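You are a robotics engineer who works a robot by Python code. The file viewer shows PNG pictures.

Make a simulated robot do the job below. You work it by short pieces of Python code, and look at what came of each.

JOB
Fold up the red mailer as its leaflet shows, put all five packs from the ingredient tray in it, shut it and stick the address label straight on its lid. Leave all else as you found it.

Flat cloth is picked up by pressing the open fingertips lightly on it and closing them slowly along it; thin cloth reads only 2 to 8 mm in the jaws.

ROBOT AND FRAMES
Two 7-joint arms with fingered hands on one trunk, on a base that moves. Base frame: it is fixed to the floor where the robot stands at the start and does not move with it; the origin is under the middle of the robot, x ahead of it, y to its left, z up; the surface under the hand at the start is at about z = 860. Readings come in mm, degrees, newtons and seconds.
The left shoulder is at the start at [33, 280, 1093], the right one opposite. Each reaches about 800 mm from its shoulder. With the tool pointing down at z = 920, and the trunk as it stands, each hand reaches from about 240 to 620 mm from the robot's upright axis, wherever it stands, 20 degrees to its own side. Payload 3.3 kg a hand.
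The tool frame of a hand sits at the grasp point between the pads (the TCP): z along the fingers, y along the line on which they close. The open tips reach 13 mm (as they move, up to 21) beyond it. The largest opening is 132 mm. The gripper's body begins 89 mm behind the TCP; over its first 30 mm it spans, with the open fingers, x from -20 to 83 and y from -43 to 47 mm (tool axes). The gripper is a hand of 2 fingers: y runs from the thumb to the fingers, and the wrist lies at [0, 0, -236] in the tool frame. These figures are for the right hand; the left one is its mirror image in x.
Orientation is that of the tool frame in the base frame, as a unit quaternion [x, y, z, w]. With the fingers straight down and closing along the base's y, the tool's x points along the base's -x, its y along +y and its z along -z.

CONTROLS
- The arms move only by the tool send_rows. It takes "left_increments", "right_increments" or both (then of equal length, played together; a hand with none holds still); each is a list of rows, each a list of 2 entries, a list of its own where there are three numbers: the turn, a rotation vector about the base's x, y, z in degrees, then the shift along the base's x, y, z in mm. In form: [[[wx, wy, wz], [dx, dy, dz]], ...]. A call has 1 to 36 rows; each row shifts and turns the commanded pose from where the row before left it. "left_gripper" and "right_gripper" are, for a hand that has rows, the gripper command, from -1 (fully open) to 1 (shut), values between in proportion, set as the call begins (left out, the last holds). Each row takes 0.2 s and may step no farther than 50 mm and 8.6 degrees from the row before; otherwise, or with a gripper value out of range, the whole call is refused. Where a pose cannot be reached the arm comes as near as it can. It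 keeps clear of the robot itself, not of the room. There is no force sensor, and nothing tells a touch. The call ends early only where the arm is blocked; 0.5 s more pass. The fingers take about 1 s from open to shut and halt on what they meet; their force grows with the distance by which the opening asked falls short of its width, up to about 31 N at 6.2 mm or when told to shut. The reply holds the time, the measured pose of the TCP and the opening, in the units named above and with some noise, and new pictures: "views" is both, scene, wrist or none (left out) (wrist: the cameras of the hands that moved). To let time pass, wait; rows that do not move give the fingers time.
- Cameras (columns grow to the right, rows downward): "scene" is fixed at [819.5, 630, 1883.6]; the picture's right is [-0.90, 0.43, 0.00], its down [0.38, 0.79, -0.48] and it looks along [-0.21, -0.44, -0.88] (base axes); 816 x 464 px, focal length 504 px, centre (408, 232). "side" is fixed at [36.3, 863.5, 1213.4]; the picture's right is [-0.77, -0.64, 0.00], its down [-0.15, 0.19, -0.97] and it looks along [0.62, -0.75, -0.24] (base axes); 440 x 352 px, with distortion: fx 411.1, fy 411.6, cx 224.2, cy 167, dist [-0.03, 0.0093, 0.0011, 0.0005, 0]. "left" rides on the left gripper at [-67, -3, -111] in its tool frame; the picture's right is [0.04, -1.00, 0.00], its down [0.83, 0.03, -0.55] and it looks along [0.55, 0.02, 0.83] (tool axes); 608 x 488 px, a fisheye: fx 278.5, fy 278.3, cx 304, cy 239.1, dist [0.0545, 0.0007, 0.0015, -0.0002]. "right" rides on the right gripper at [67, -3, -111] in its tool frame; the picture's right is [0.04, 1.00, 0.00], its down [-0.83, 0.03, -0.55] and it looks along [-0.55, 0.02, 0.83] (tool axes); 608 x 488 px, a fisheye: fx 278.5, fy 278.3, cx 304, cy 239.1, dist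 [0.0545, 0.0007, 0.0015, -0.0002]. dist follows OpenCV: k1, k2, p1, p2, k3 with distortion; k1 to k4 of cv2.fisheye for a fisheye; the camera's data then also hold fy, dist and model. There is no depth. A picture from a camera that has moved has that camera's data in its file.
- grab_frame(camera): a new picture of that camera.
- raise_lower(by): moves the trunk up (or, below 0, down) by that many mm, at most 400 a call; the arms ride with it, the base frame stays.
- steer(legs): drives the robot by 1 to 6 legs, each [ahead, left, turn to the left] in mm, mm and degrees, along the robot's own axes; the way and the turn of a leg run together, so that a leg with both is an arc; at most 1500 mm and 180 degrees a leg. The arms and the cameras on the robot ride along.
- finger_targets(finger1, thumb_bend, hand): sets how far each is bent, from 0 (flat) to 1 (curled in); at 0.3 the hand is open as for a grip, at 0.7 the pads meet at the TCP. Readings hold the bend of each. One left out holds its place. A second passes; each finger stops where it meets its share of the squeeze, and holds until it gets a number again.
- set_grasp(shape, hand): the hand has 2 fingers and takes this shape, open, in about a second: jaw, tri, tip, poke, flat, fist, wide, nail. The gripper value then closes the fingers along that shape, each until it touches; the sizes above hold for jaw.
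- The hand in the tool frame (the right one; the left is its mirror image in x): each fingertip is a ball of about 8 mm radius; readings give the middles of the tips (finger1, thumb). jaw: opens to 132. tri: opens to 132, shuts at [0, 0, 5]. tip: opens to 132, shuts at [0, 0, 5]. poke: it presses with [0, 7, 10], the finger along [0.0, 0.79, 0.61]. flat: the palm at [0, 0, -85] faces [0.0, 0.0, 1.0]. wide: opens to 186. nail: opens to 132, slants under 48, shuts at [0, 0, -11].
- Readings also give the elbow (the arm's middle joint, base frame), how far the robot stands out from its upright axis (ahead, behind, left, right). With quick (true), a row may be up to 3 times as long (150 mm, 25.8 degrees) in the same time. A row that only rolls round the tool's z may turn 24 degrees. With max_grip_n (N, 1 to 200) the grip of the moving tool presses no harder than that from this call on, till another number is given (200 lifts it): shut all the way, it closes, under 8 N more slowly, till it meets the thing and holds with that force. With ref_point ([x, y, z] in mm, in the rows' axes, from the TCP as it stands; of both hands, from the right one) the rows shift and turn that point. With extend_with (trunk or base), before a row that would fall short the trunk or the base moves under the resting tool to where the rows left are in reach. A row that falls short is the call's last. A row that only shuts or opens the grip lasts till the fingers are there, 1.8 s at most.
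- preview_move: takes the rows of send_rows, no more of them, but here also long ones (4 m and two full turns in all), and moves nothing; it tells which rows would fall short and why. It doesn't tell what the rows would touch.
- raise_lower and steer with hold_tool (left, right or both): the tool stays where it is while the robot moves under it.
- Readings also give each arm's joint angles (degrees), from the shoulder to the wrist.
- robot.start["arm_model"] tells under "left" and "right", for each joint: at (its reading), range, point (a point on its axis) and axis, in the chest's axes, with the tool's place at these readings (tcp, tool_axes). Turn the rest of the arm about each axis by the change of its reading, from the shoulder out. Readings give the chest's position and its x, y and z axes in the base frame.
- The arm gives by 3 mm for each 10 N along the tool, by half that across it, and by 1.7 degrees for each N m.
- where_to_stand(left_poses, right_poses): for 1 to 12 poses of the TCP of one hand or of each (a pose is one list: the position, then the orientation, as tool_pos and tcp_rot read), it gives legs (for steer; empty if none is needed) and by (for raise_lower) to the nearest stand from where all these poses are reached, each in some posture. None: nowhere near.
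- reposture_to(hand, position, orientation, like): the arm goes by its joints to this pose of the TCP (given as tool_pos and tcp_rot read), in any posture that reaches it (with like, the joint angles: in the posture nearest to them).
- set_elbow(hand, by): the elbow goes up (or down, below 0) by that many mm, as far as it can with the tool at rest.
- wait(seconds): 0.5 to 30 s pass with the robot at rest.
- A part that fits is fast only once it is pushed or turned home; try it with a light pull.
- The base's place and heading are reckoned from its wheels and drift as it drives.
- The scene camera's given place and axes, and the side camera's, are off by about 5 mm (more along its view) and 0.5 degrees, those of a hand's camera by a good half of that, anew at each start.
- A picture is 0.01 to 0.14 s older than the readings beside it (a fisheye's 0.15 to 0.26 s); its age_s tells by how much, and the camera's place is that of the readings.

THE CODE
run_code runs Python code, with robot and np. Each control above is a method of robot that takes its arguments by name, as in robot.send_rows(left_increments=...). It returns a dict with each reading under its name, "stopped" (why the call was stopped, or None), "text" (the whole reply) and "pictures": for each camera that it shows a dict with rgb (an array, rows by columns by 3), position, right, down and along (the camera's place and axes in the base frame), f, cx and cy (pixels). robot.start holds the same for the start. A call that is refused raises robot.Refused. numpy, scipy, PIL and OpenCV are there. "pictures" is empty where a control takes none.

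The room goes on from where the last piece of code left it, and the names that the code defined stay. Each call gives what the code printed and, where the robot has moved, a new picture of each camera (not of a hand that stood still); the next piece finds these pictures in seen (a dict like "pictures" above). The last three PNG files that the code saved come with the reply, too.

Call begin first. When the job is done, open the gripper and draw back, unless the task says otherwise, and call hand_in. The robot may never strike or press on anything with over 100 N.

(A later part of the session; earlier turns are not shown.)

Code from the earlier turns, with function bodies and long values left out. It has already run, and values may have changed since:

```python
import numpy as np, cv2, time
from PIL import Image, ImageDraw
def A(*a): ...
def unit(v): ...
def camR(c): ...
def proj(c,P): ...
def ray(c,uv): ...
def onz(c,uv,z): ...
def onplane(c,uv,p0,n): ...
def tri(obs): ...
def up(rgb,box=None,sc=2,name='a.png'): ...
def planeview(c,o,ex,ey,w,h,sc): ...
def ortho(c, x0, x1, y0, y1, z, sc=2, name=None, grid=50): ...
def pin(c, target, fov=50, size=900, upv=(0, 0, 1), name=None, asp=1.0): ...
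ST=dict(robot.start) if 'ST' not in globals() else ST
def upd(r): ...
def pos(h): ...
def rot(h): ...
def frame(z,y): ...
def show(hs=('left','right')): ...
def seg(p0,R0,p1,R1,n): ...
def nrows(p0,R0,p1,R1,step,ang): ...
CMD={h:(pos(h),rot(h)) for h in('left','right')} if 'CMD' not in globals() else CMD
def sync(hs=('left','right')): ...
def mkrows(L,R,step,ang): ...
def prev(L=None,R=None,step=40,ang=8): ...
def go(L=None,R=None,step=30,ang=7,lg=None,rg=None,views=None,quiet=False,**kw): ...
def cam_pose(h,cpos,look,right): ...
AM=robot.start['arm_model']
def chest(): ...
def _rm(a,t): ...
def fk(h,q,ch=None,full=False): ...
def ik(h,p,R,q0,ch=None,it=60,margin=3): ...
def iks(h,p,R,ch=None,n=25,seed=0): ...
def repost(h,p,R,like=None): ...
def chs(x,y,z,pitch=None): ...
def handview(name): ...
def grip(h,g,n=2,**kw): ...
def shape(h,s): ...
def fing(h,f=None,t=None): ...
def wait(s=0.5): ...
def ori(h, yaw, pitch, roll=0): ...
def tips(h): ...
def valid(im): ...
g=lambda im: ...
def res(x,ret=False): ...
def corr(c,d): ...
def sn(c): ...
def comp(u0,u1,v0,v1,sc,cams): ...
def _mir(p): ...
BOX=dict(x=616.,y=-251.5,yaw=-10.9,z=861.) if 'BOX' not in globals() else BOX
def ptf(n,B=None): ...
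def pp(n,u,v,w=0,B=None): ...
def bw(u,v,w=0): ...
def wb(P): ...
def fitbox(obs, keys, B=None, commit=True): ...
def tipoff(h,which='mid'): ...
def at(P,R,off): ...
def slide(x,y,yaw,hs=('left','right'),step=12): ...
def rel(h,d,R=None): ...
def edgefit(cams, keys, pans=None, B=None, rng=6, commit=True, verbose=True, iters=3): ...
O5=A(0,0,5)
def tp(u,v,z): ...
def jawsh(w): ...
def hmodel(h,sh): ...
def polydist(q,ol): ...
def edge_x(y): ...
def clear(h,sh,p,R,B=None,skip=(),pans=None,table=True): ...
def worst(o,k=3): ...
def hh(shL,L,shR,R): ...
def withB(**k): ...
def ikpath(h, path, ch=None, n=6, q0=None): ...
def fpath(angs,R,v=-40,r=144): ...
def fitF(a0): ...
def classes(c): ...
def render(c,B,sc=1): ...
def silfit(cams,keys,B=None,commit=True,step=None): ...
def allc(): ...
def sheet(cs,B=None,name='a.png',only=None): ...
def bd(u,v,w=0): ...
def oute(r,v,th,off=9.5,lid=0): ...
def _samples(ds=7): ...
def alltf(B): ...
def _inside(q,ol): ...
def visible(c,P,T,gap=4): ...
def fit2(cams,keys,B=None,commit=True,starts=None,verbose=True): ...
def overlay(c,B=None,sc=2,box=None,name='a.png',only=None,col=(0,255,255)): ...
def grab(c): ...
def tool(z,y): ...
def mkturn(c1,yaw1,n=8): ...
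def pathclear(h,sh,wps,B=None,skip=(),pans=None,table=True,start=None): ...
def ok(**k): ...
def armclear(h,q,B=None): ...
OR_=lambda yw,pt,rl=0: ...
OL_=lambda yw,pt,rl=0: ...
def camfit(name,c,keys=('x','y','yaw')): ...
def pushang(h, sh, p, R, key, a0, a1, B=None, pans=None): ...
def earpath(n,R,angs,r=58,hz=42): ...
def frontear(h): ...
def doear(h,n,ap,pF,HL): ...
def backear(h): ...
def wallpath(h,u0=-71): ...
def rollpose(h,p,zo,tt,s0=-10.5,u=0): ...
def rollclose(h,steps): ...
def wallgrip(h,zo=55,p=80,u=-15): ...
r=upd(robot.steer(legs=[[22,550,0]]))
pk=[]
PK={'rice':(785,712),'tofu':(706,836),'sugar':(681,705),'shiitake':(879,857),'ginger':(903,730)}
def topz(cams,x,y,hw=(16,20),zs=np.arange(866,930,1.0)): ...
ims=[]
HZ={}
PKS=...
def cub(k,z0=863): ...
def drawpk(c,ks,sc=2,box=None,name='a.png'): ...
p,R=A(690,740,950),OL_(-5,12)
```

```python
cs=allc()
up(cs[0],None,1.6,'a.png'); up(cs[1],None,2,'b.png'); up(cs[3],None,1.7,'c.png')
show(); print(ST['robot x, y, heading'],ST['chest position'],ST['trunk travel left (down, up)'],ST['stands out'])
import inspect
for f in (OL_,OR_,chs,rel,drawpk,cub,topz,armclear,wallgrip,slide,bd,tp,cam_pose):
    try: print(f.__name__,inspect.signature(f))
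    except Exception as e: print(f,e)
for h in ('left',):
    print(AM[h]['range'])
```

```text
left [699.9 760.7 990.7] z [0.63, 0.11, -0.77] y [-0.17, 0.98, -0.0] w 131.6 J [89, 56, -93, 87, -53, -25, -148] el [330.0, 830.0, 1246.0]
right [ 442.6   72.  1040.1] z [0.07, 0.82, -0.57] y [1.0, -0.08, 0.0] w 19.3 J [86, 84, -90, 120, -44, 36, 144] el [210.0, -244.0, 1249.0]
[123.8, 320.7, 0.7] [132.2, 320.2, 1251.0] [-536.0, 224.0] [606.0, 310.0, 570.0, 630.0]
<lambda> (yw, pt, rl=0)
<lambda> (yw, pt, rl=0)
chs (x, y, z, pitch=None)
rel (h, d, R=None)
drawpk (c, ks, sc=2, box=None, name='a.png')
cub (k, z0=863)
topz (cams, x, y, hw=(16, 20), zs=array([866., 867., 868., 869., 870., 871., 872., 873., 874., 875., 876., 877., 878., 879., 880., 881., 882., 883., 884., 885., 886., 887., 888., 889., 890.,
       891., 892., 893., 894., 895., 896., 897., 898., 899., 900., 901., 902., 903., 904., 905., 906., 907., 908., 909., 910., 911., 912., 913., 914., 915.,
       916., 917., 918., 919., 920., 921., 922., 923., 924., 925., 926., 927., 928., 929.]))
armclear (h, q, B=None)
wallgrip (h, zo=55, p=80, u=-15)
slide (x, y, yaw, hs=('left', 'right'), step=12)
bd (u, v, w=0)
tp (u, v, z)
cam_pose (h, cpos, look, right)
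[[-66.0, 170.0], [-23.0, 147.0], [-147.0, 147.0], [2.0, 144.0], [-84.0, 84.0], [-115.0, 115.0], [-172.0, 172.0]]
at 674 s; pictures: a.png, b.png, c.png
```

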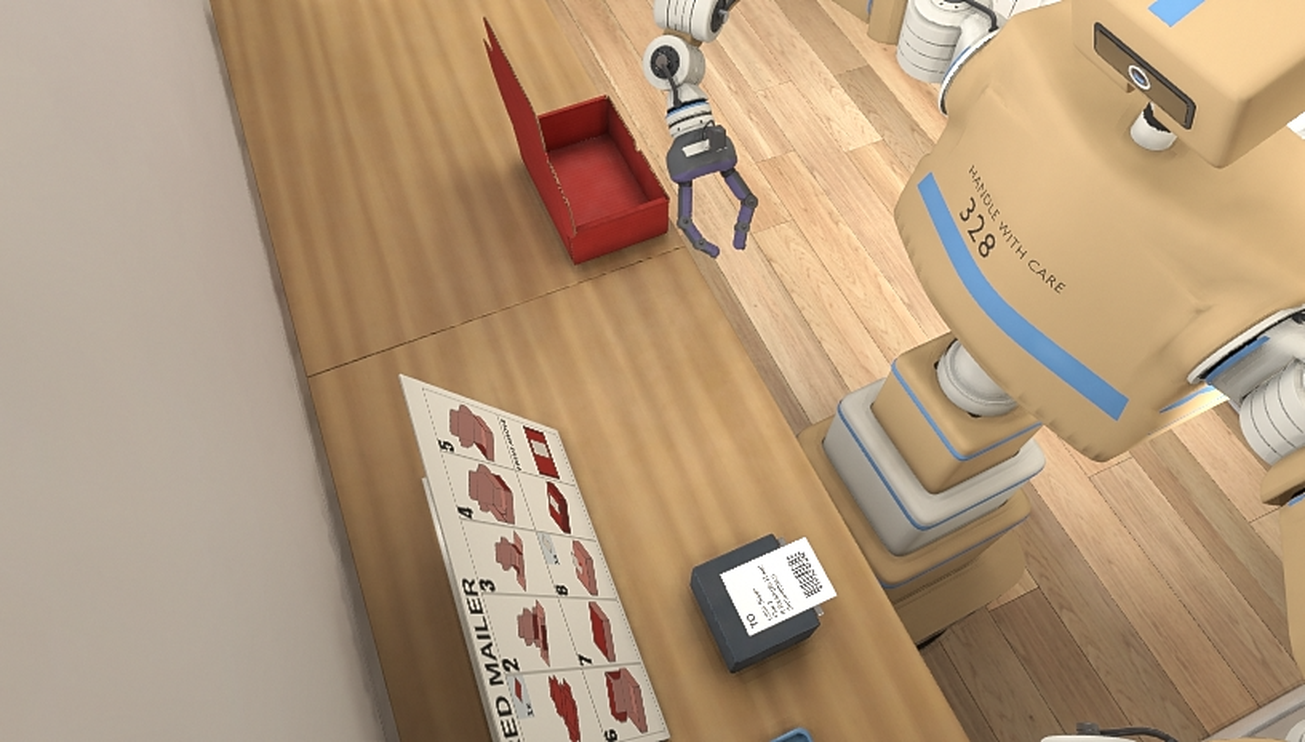

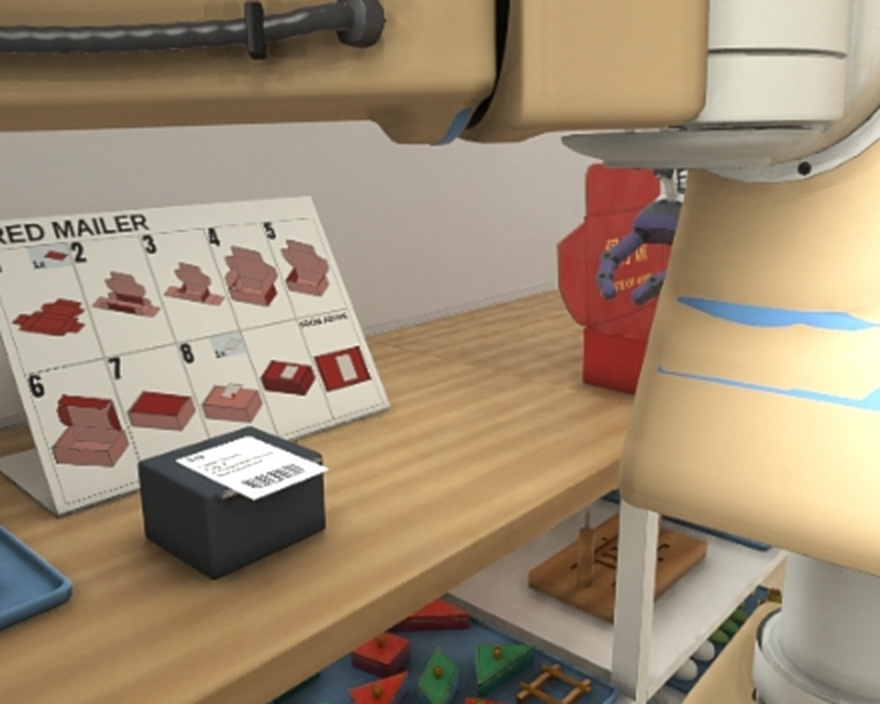

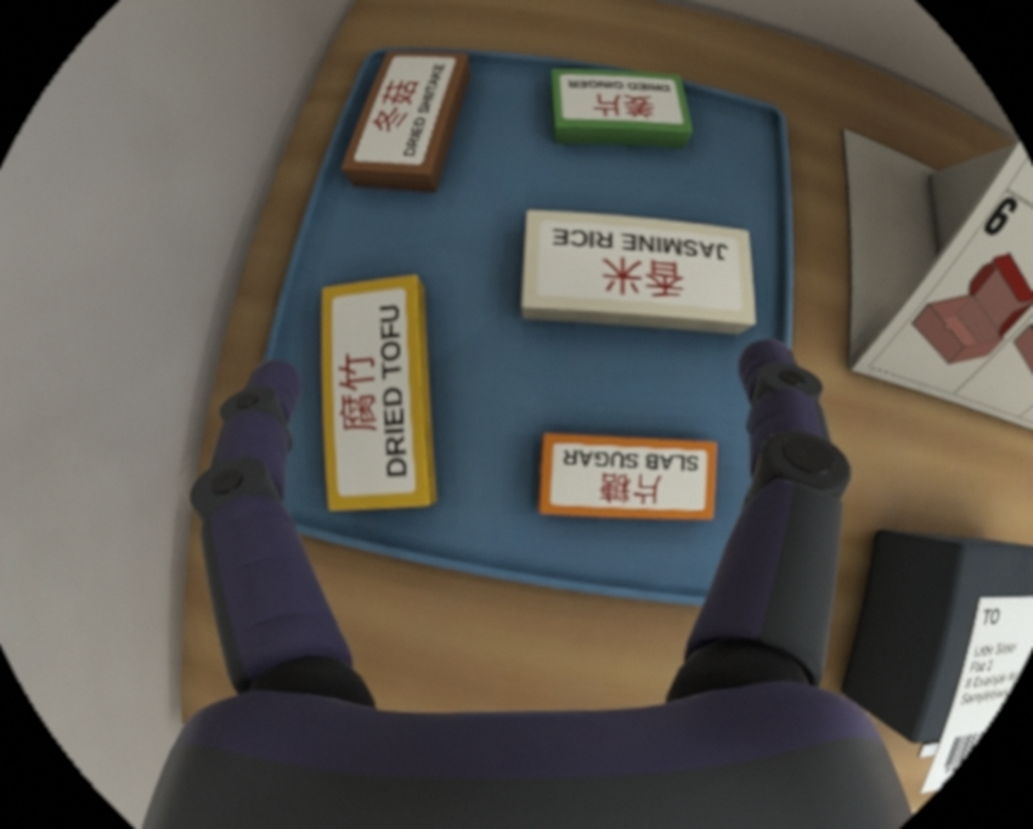

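```python
k=PKS['tofu']
for pt in (55,62,70):
    R=OL_(-12.8,pt)
    w=[at(A(k['x'],k['y'],950),R,O5),at(A(k['x'],k['y'],875),R,O5)]
    print(pt,prev(L=w)[:600])
    q,e,el=ik('left',*w[1],ST['left_joint angles']); print(np.round(q),e,el)
    print([ (round(m),np.round(q).astype(int).tolist(),np.round(el).tolist()) for m,q,el in iks('left',*w[1],n=10)[:4]])
```

```text
55 every row is in reach
left fingertips at the last pose, as now bent (base frame): [[689.0, 917.0, 874.0], [722.0, 772.0, 874.0]]
[  77.   51.  -98.   58.  -37.  -10. -162.] 0.007759196175318746 [ 342.8  809.7 1199.3]
[(47, [37, 24, 17, 59, -35, -62, 113], [323.0, 727.0, 1057.0]), (46, [37, 23, 18, 59, -34, -62, 111], [324.0, 725.0, 1056.0]), (26, [49, 3, 43, 60, 29, -64, 30], [375.0, 635.0, 1073.0]), (22, [60, -1, 61, 55, 45, -52, 0], [404.0, 624.0, 1116.0])]
62 every row is in reach
left fingertips at the last pose, as now bent (base frame): [[688.0, 917.0, 874.0], [721.0, 772.0, 874.0]]
[  80.   43.  -99.   43.  -46.   -1. -165.] 0.08354689066156984 [ 371.5  779.9 1204.5]
[(47, [45, 24, 16, 49, -32, -68, 108], [348.0, 727.0, 1083.0]), (46, [46, 26, 13, 48, -36, -65, 114], [348.0, 734.0, 1088.0]), (30, [56, 7, 39, 46, 40, -63, 25], [394.0, 655.0, 1108.0]), (30, [71, 7, 70, 37, 54, -38, -9], [419.0, 661.0, 1165.0])]
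70 every row is in reach
left fingertips at the last pose, as now bent (base frame): [[688.0, 917.0, 874.0], [721.0, 772.0, 874.0]]
[  82.   25. -137.   15.  -39.   37. -147.] 0.15159023622054235 [ 410.7  708.6 1191.2]
[(30, [56, 24, 12, 32, -23, -70, 99], [378.0, 727.0, 1127.0]), (29, [57, 25, 12, 31, -25, -69, 101], [378.0, 729.0, 1129.0]), (16, [69, 15, 34, 18, 37, -58, 34], [410.0, 695.0, 1169.0]), (10, [82, 25, -137, 15, -39, 36, -148], [411.0, 709.0, 1192.0])]
at 674 s; pictures: scene, side
```

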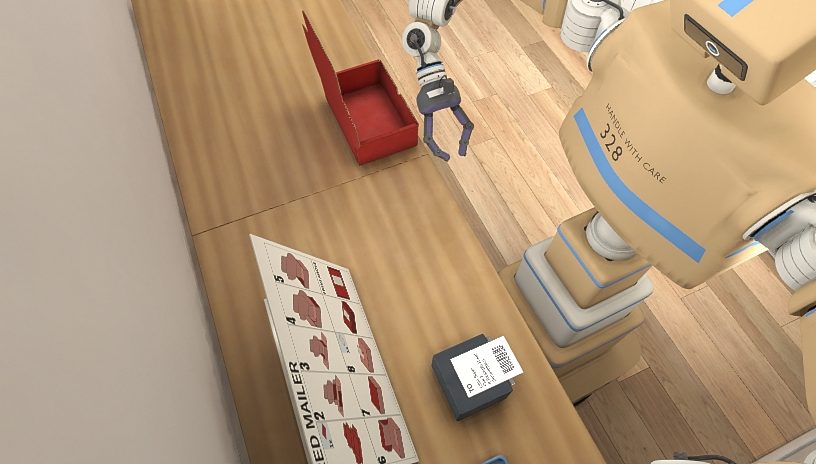

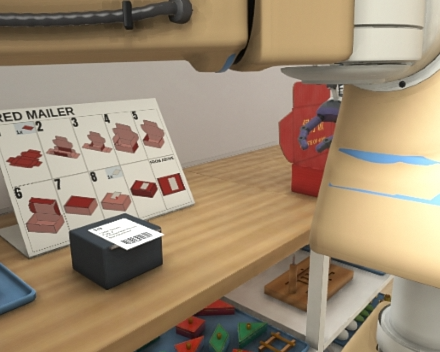

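```python
k=PKS['tofu']; Rg=OL_(-12.8,58)
go(L=at(A(k['x'],k['y'],925),Rg,O5),lg=-0.3,step=25)
wait(0.5); c=grab('left'); drawpk(c,['tofu'] if False else [PKS['tofu']],2,None,'a.png') if True else None
print(tips('left'),ST['stands out'])
ortho(c,600,800,740,940,882,4,'b.png',grid=20);
```

```text
left err [-0.1  1.  -2.4] ang 0.4
left [701.8 843.4 926.8] z [0.52, 0.11, -0.85] y [-0.22, 0.98, -0.01] w 81.4 J [85, 52, -96, 60, -48, -9, -161] el [344.0, 817.0, 1228.0]
[[694.2 891.4 922. ]
 [716.5 793.4 922. ]] [608.0, 310.0, 586.0, 630.0]
at 676 s; pictures: scene, left, side, a.png, b.png
```

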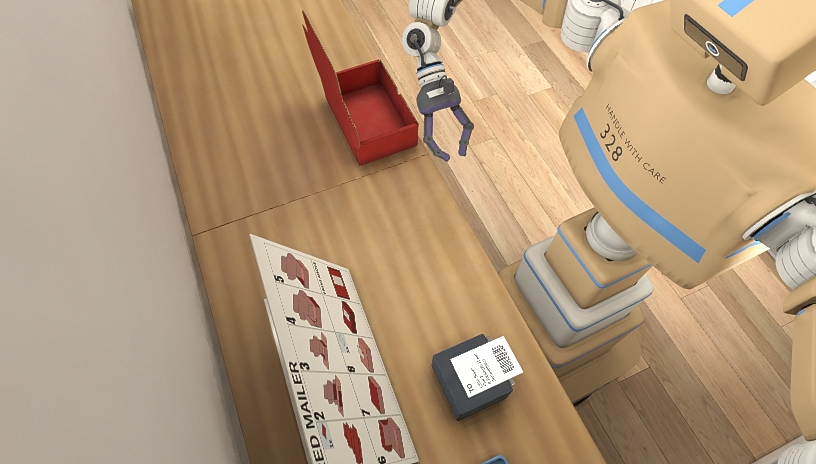

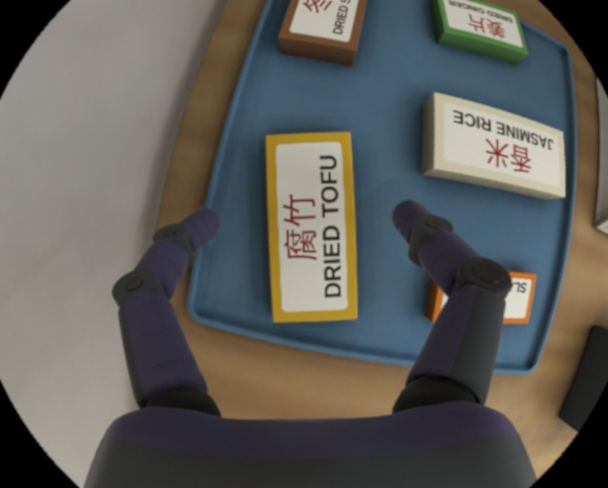

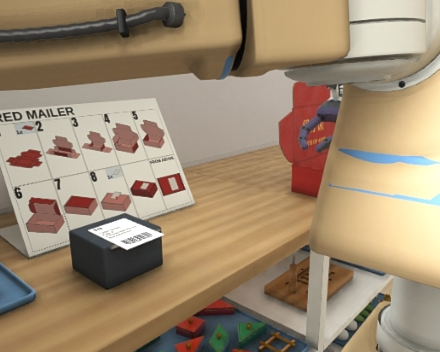

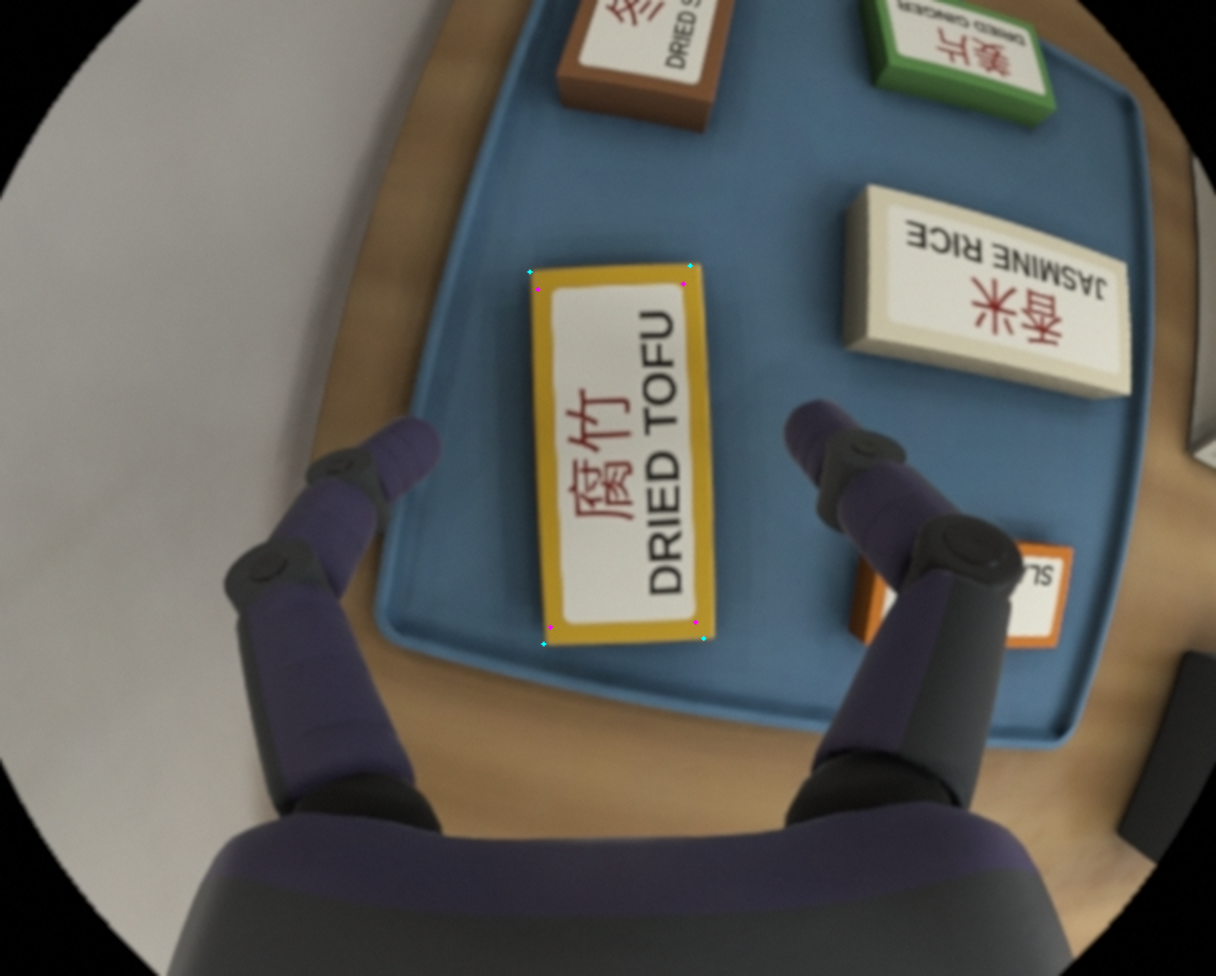

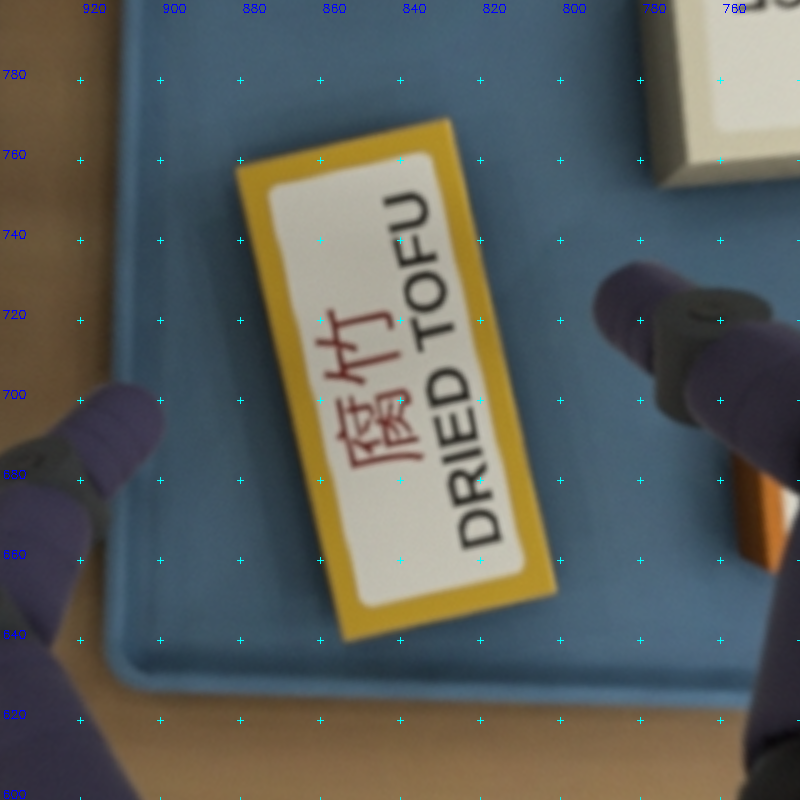

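```python
def midtip(h): return tips(h).mean(0)
def settle(h,P,R,off=O5,tol=0.8,n=2,step=8):
    # correct the command so the measured point lands on P
    for _ in range(n):
        e=A(*P)-(pos(h)+rot(h).apply(off))
        if np.linalg.norm(e)<tol: break
        go(**{h[0].upper():(CMD[h][0]+e,CMD[h][1])},step=step,quiet=True)
    print('settled',pos(h)+rot(h).apply(off))
P=A(705,841.5,885)
go(L=at(P,Rg,O5),lg=-0.1,step=12)
print(tips('left'))
settle('left',A(705,841.5,875.5),Rg)
print(tips('left'),ST['left_width'])
c=grab('left'); up(c,None,1.5,'a.png');
```

```text
left err [ 0.7  1.8 -1.3] ang 0.2
left [703.1 842.7 887.9] z [0.52, 0.11, -0.85] y [-0.22, 0.98, -0.0] w 71.5 J [79, 50, -97, 56, -42, -8, -162] el [346.0, 810.0, 1206.0]
[[696.6 884.9 883.5]
 [715.5 800.8 883.6]]
settled [705.3 840.8 876.6]
[[695.1 884.7 876.7]
 [714.9 797.2 876.4]] 71.8
at 679 s; pictures: scene, left, side, a.png
```

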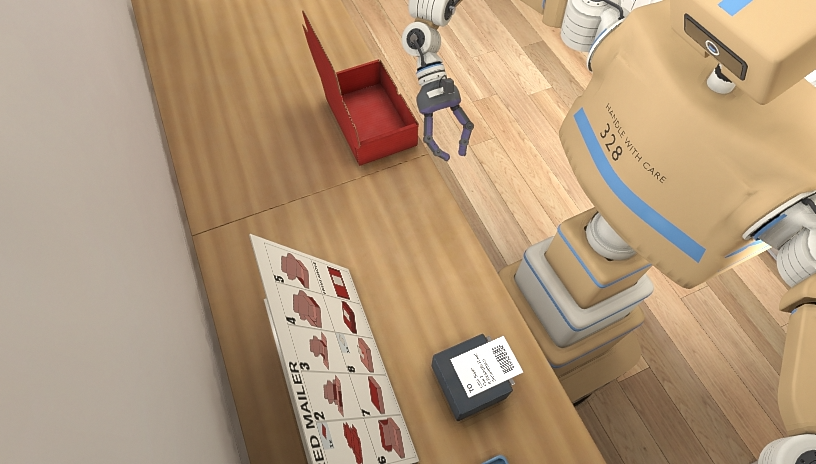

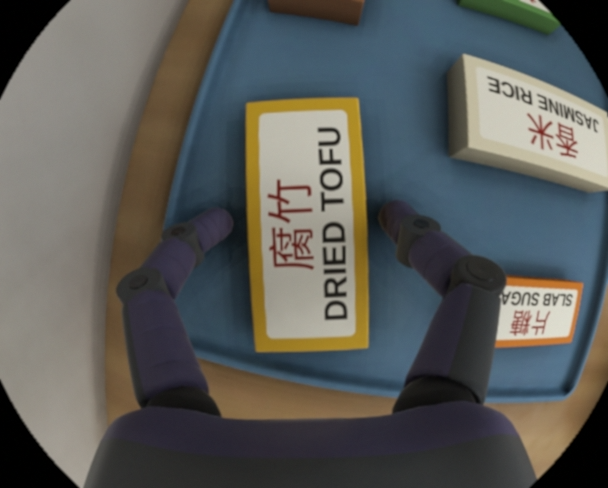

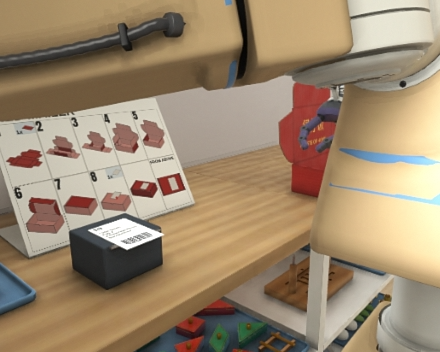

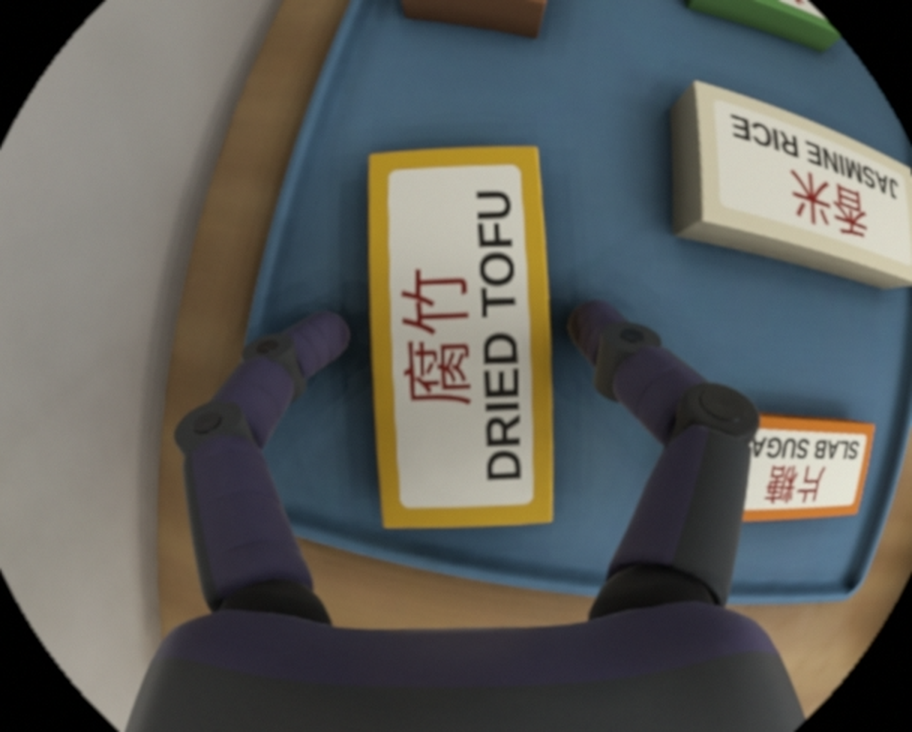

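```python
print(CMD['left'][0]-pos('left'))
go(L=at(A(705,841.5,877.5),Rg,O5),step=5,quiet=True)
print(tips('left'))
grip('left',1,n=3,max_grip_n=12); print('w',ST['left_width'],tips('left'))
c1=grab('left')
go(L=rel('left',[0,0,30]),step=8,quiet=True); print('w',ST['left_width'])
go(L=rel('left',[0,0,60]),step=20); 
c2=grab('left')
Image.fromarray(np.hstack([c1['rgb'],c2['rgb']])).save('a.png')
```

```text
[-1.3  0.2 -1.3]
[[696.2 885.8 875.9]
 [716.2 798.4 875.6]]
w 50.2 [[698.1 878.  876.3]
 [713.7 813.4 875.9]]
w 49.1
left err [ 0.5  2.6 -0.8] ang 0.2
left [702.9 843.5 970.9] z [0.52, 0.12, -0.85] y [-0.22, 0.98, -0.0] w 49.1 J [90, 53, -95, 62, -55, -9, -160] el [342.0, 819.0, 1247.0]
at 683 s; pictures: scene, left, side, a.png
```

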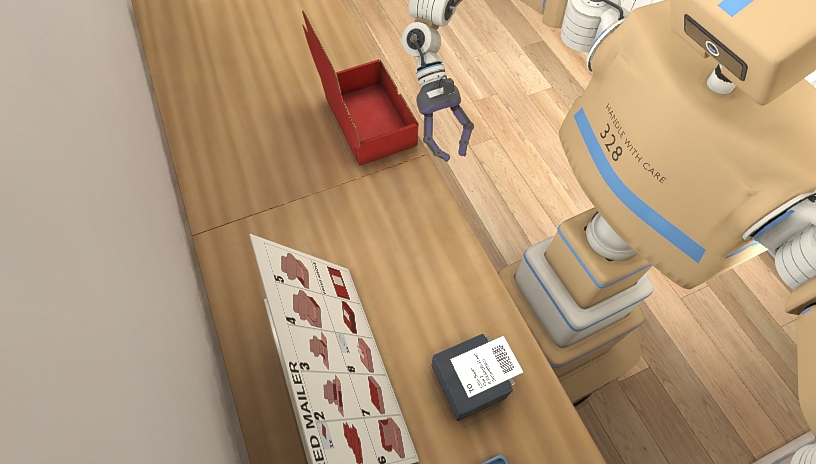

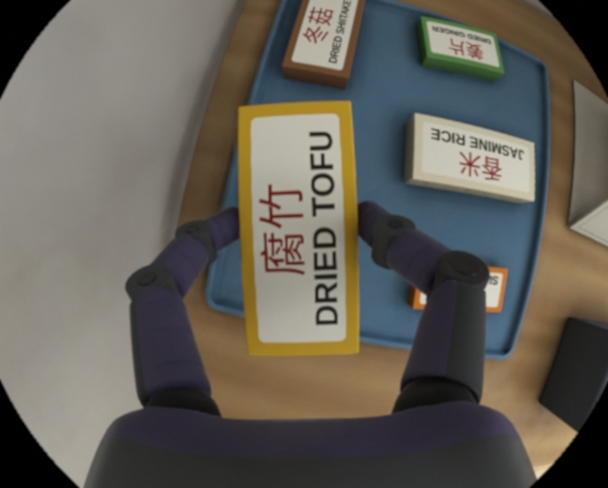

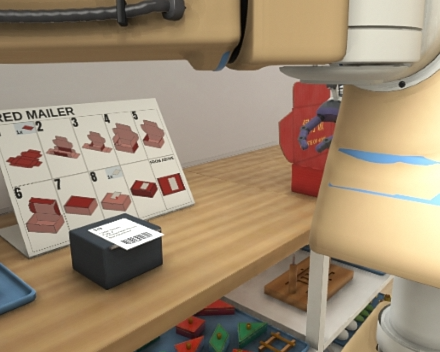

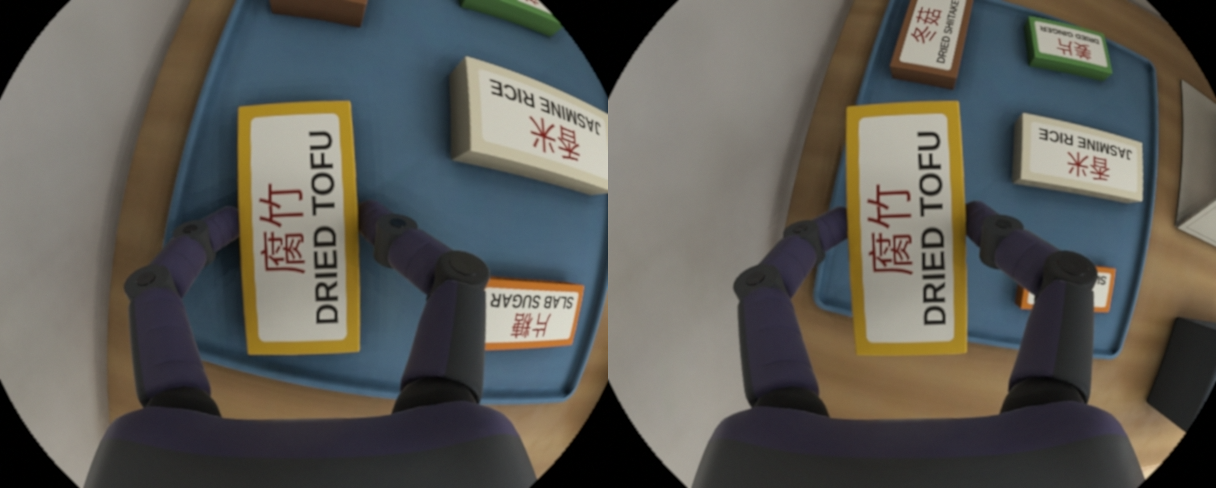

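```python
print(chs(100,-300,1250), chest())
for bx in (60,104):
  for by in (-230,-300,-380,-460):
    o=[]
    for (u,v) in((10,42),(10,-42),(42,0)):
        R=OL_(1.6,58); path=[at(tp(u,v,z),R,O5) for z in (1000,940,875)]
        q=np.array(ST['left_joint angles']); ch=chs(bx,by,1250); ms=[]
        for p_,R_ in path:
            q,e,el=ik('left',p_,R_,q,ch,it=100,margin=5); ms.append(round(e))
        o.append((ms,np.round(q).astype(int).tolist()))
    print(bx,by,o)
```

```text
(array([ 108., -300., 1250.]), array([[ 1.,  0.,  0.],
       [ 0.,  1.,  0.],
       [-0.,  0.,  1.]])) (array([ 133.4,  320.5, 1252.3]), array([[ 1., -0.,  0.],
       [ 0.,  1.,  0.],
       [-0.,  0.,  1.]]))
60 -230 [([0, 0, 0], [90, -7, -116, 86, -65, -31, -89]), ([4, 3, 0], [74, -18, -93, 60, -73, -45, -110]), ([0, 0, 0], [87, -14, -113, 66, -63, -26, -100])]
60 -300 [([0, 0, 0], [90, 8, -115, 98, -64, -36, -93]), ([0, 0, 0], [90, -9, -116, 83, -65, -29, -88]), ([0, 0, 0], [87, 1, -111, 83, -63, -32, -101])]
60 -380 [([0, 0, 0], [87, 26, -111, 107, -61, -41, -105]), ([0, 0, 0], [90, 7, -115, 98, -64, -36, -92]), ([0, 0, 0], [87, 17, -109, 95, -60, -37, -107])]
60 -460 [([0, 0, 0], [79, 45, -100, 111, -57, -42, -126]), ([0, 0, 0], [88, 25, -112, 107, -61, -41, -104]), ([0, 0, 0], [80, 35, -100, 101, -58, -40, -124])]
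104 -230 [([0, 0, 0], [94, -10, -121, 96, -67, -31, -73]), ([8, 9, 5], [78, -18, -100, 73, -79, -42, -92]), ([0, 0, 0], [91, -16, -118, 79, -65, -27, -85])]
104 -300 [([0, 0, 0], [94, 3, -121, 109, -67, -38, -76]), ([0, 0, 0], [94, -13, -121, 94, -67, -29, -73]), ([0, 0, 0], [92, -2, -117, 94, -66, -33, -85])]
104 -380 [([0, 0, 0], [93, 22, -121, 118, -63, -44, -89]), ([0, 0, 0], [94, 2, -121, 108, -67, -38, -75]), ([0, 0, 0], [92, 14, -119, 107, -62, -38, -91])]
104 -460 [([0, 0, 0], [83, 46, -109, 121, -58, -47, -116]), ([0, 0, 0], [93, 21, -122, 118, -63, -44, -87]), ([0, 0, 0], [85, 35, -109, 113, -60, -43, -111])]
at 683 s; pictures: none, as the robot has not moved
```

```python
c=grab('scene'); ortho(c,-500,900,-1800,200,0,0.5,'a.png',grid=200); up(robot.start['pictures']['scene'],None,1.5,'b.png'); up(robot.start['pictures']['side'],None,2,'c.png');
```

```text
at 683 s; pictures: a.png, b.png, c.png
```

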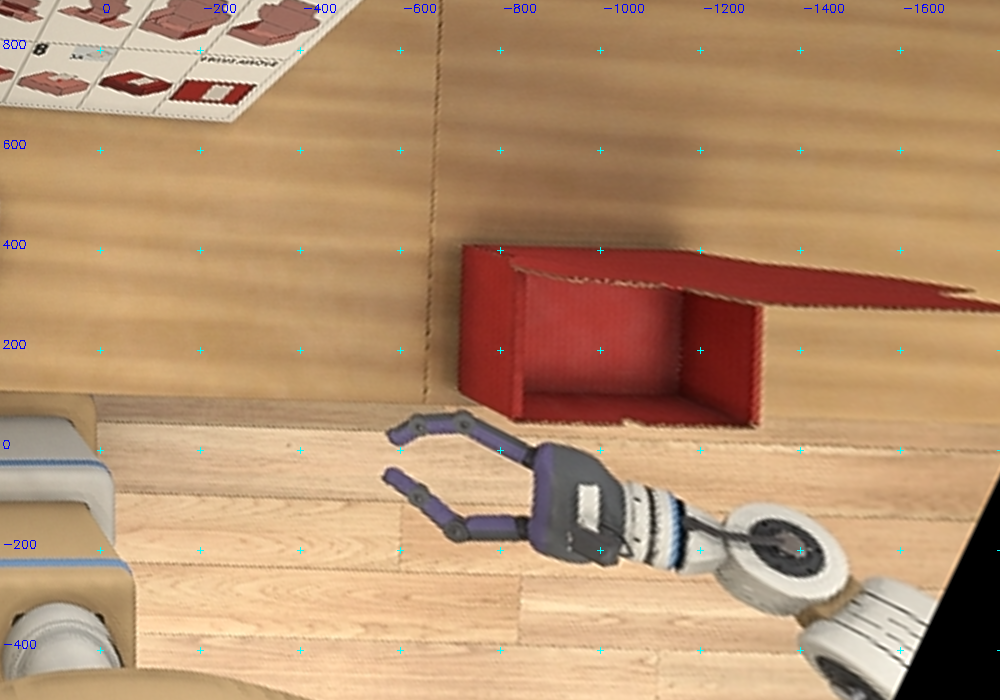

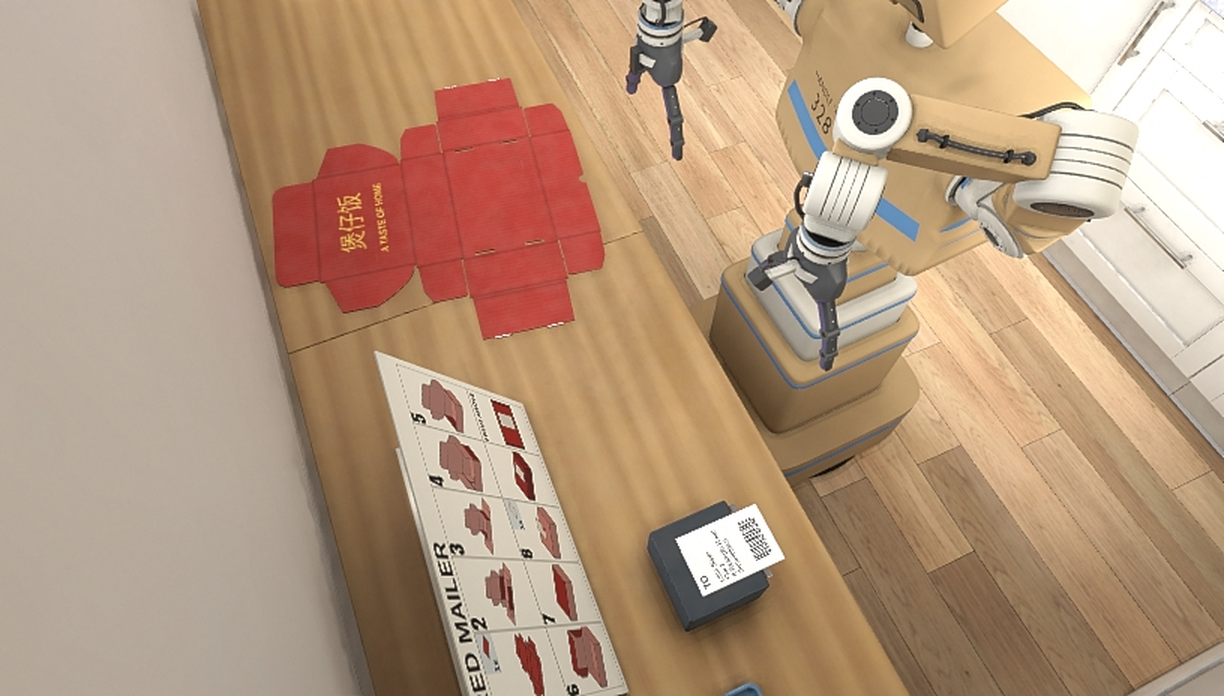

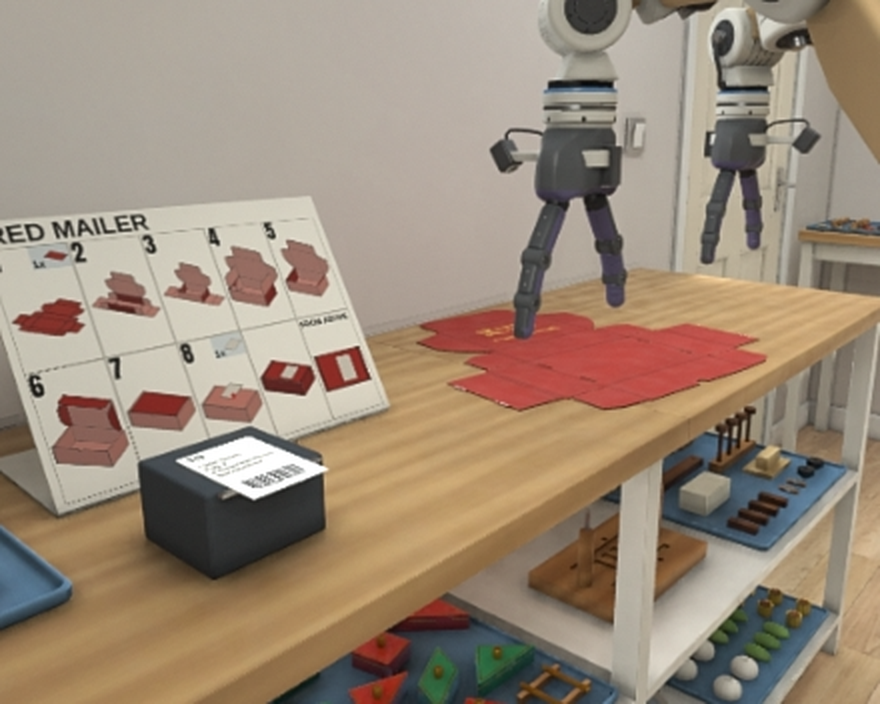

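```python
def drive(x,y,hd=0.5,**kw):
    bx,by,bh=ST['robot x, y, heading']; a=np.radians(bh); d=A(x-bx,y-by)
    leg=[float(np.cos(a)*d[0]+np.sin(a)*d[1]),float(-np.sin(a)*d[0]+np.cos(a)*d[1]),float(hd-bh) if abs(hd-bh)>1 else 0.]
    r=upd(robot.steer(legs=[leg],**kw)); sync()
    print('leg',np.round(leg),'stopped',r['stopped'],'base',ST['robot x, y, heading'],'chest',ST['chest position'],'out',ST['stands out'])
    if r['stopped']: raise RuntimeError('steer stopped')
    return r
Rc=OL_(1.6,58)
w=[at(A(640,760,1040),Rg,O5),at(A(515,491,1040),Rc,O5)]
if ok(L=w):
    go(L=w,step=30)
    drive(90,-360); show()
    cs=allc(); up(cs[3],None,1.5,'a.png')
```

```text
left err [ 0.4  0.6 -2.6] ang 0.2
left [ 512.8  491.7 1041.6] z [0.53, -0.02, -0.85] y [0.03, 1.0, -0.0] w 48.9 J [125, 17, -114, 136, -71, -16, -66] el [389.0, 663.0, 1406.0]
leg [ -42. -680.    0.] stopped None base [89.4, -367.2, 0.8] chest [92.8, -373.1, 1255.7] out [405.0, 309.0, 414.0, 631.0]
left [ 473.3 -197.8 1041.8] z [0.53, -0.02, -0.85] y [0.02, 1.0, -0.01] w 48.9 J [125, 18, -114, 136, -71, -16, -66] el [348.0, -25.0, 1408.0]
right [ 405.5 -619.5 1040.6] z [0.06, 0.82, -0.57] y [1.0, -0.08, 0.0] w 19.3 J [84, 84, -89, 120, -44, 36, 143] el [176.0, -936.0, 1249.0]
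at 691 s; pictures: scene, right, left, side, a.png
```

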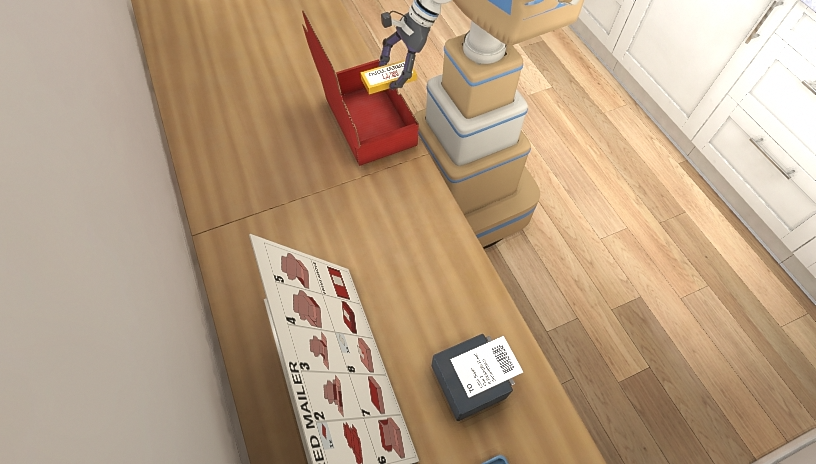

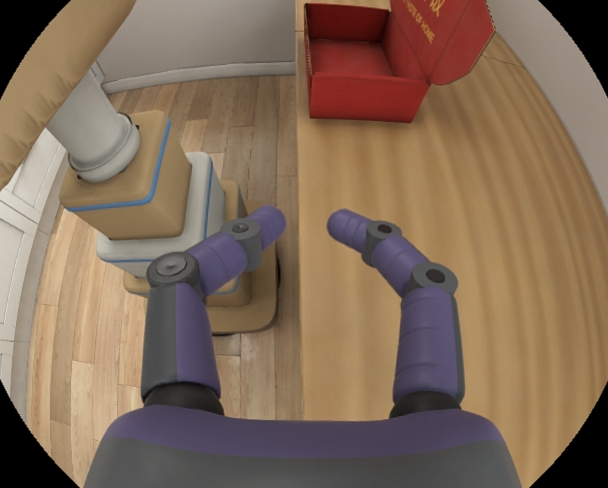

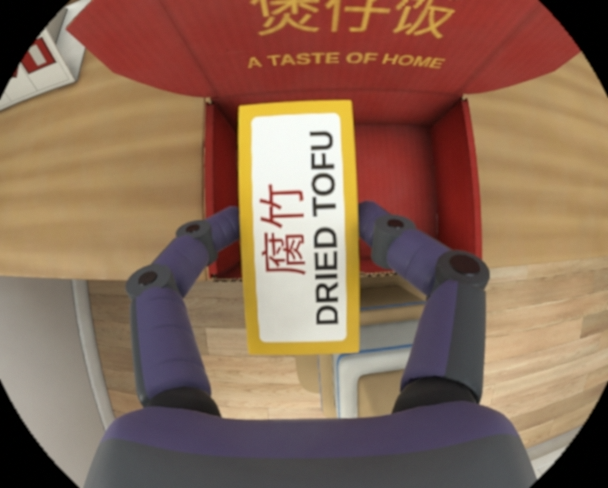

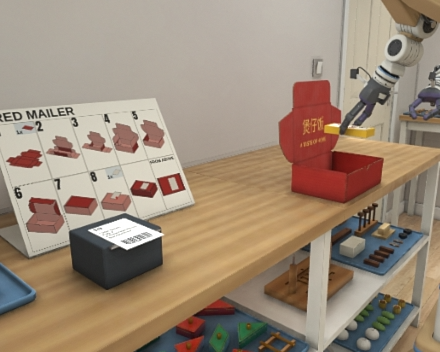

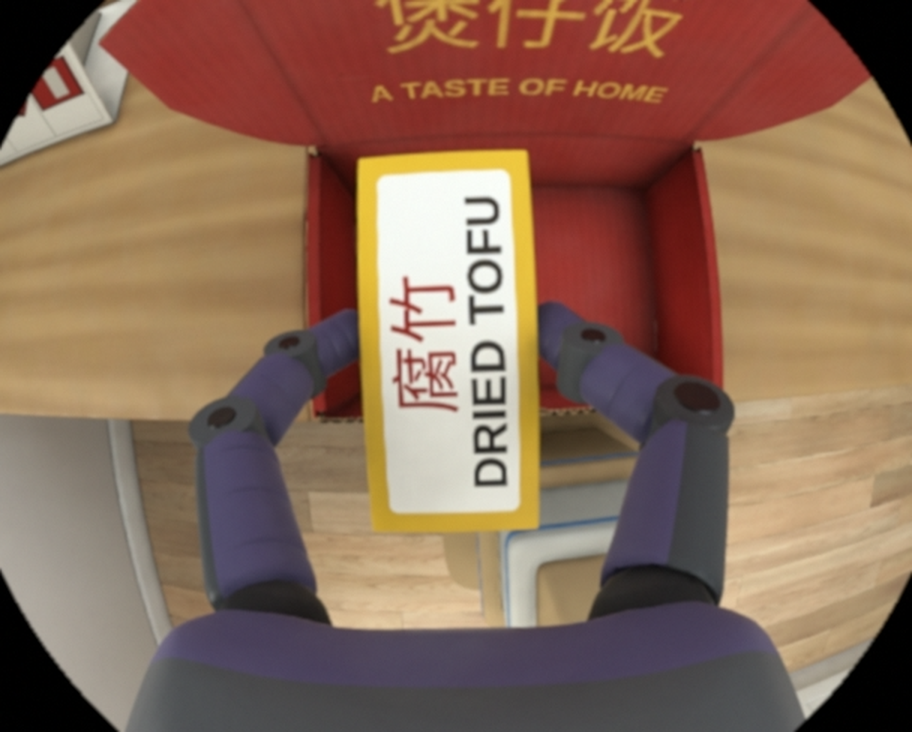

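```python
BOX0=dict(BOX)
B1=fit2([cs[2],cs[3]],['x','y','yaw'],commit=False,starts=[{},{'x':BOX['x']+6},{'x':BOX['x']-6},{'y':BOX['y']+8},{'y':BOX['y']-8}])
overlay(cs[3],B1,2,(100,0,560,330),'a.png'); overlay(cs[2],B1,4,(270,0,520,140),'b.png');
```

```text
{'x': 514.3, 'y': -233.6, 'yaw': -0.8} score [1.67, 1.67, 1.67, 1.67, 1.67]
at 691 s; pictures: a.png, b.png
```

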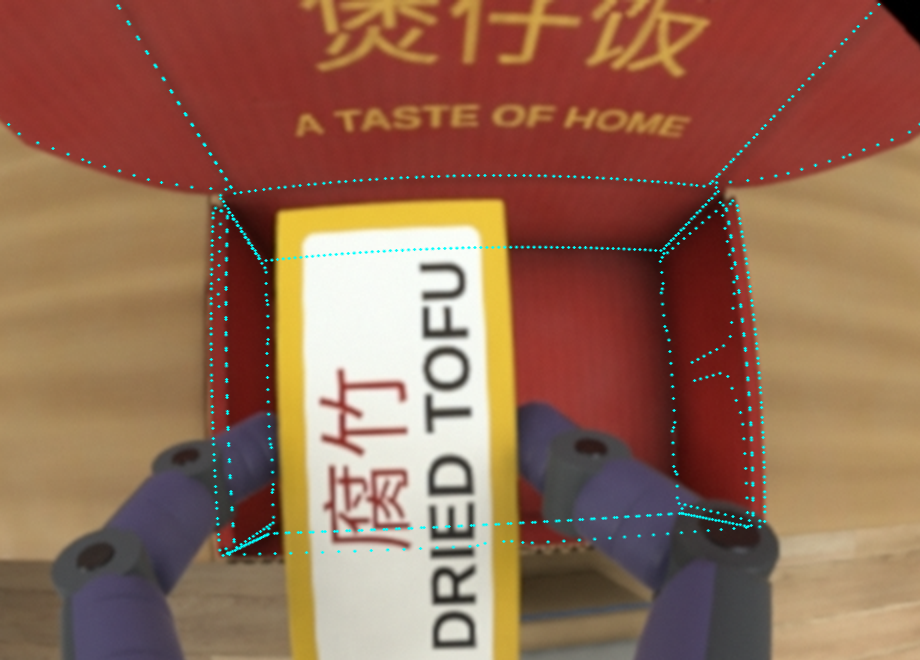

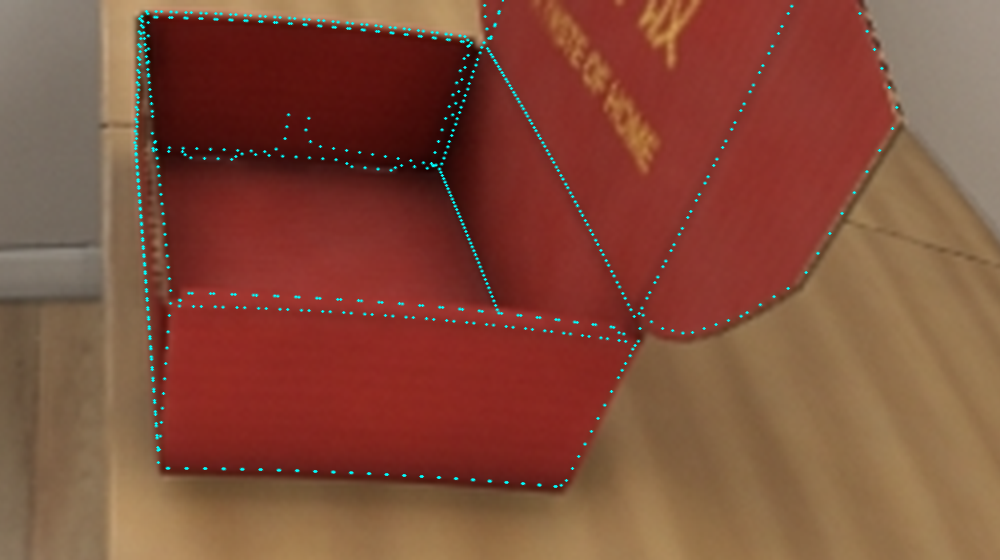

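```python
fit2([cs[2],cs[3]],['x','y','yaw','F','B'],B=B1,commit=True); BOX['F']=min(BOX['F'],90)
off=tipoff('left'); print(off)
Rc=OL_(-BOX['yaw'],58)
w=[at(tp(5,42,1000),Rc,off),at(tp(9,42,940),Rc,off),at(tp(10,42,890),Rc,off)]
print(pathclear('left',jawsh(52),w)); print(worst(clear('left',jawsh(70),*at(tp(10,42,875),Rc,off),skip=[('base','')],table=False)))
if ok(L=w):
    go(L=w,step=20); print(wb(midtip('left')))
    c=grab('left'); overlay(c,None,2,(60,0,560,420),'a.png');
```

```text
{'x': 515.0, 'y': -233.8, 'yaw': -1.0, 'F': 89.0, 'B': 87.0} score [1.57]
[-0.2  2.9  4.2]
[(66.3, 'IL', 'ftip'), (19.2, 'IL', 'f2'), (9.4, 'IL', 'f1')]
[(8.2, 'IL', 'f1'), (12.2, 'FL', 'f1'), (15.2, 'OL', 'f1')]
left err [-1.  -1.   1.9] ang 0.3
left [ 522.3 -195.9  895.4] z [0.53, -0.0, -0.85] y [0.02, 1.0, 0.0] w 48.8 J [99, 16, -126, 114, -57, -38, -88] el [390.0, -31.0, 1282.0]
[ 9. 41. 31.]
at 694 s; pictures: scene, left, side, a.png
```

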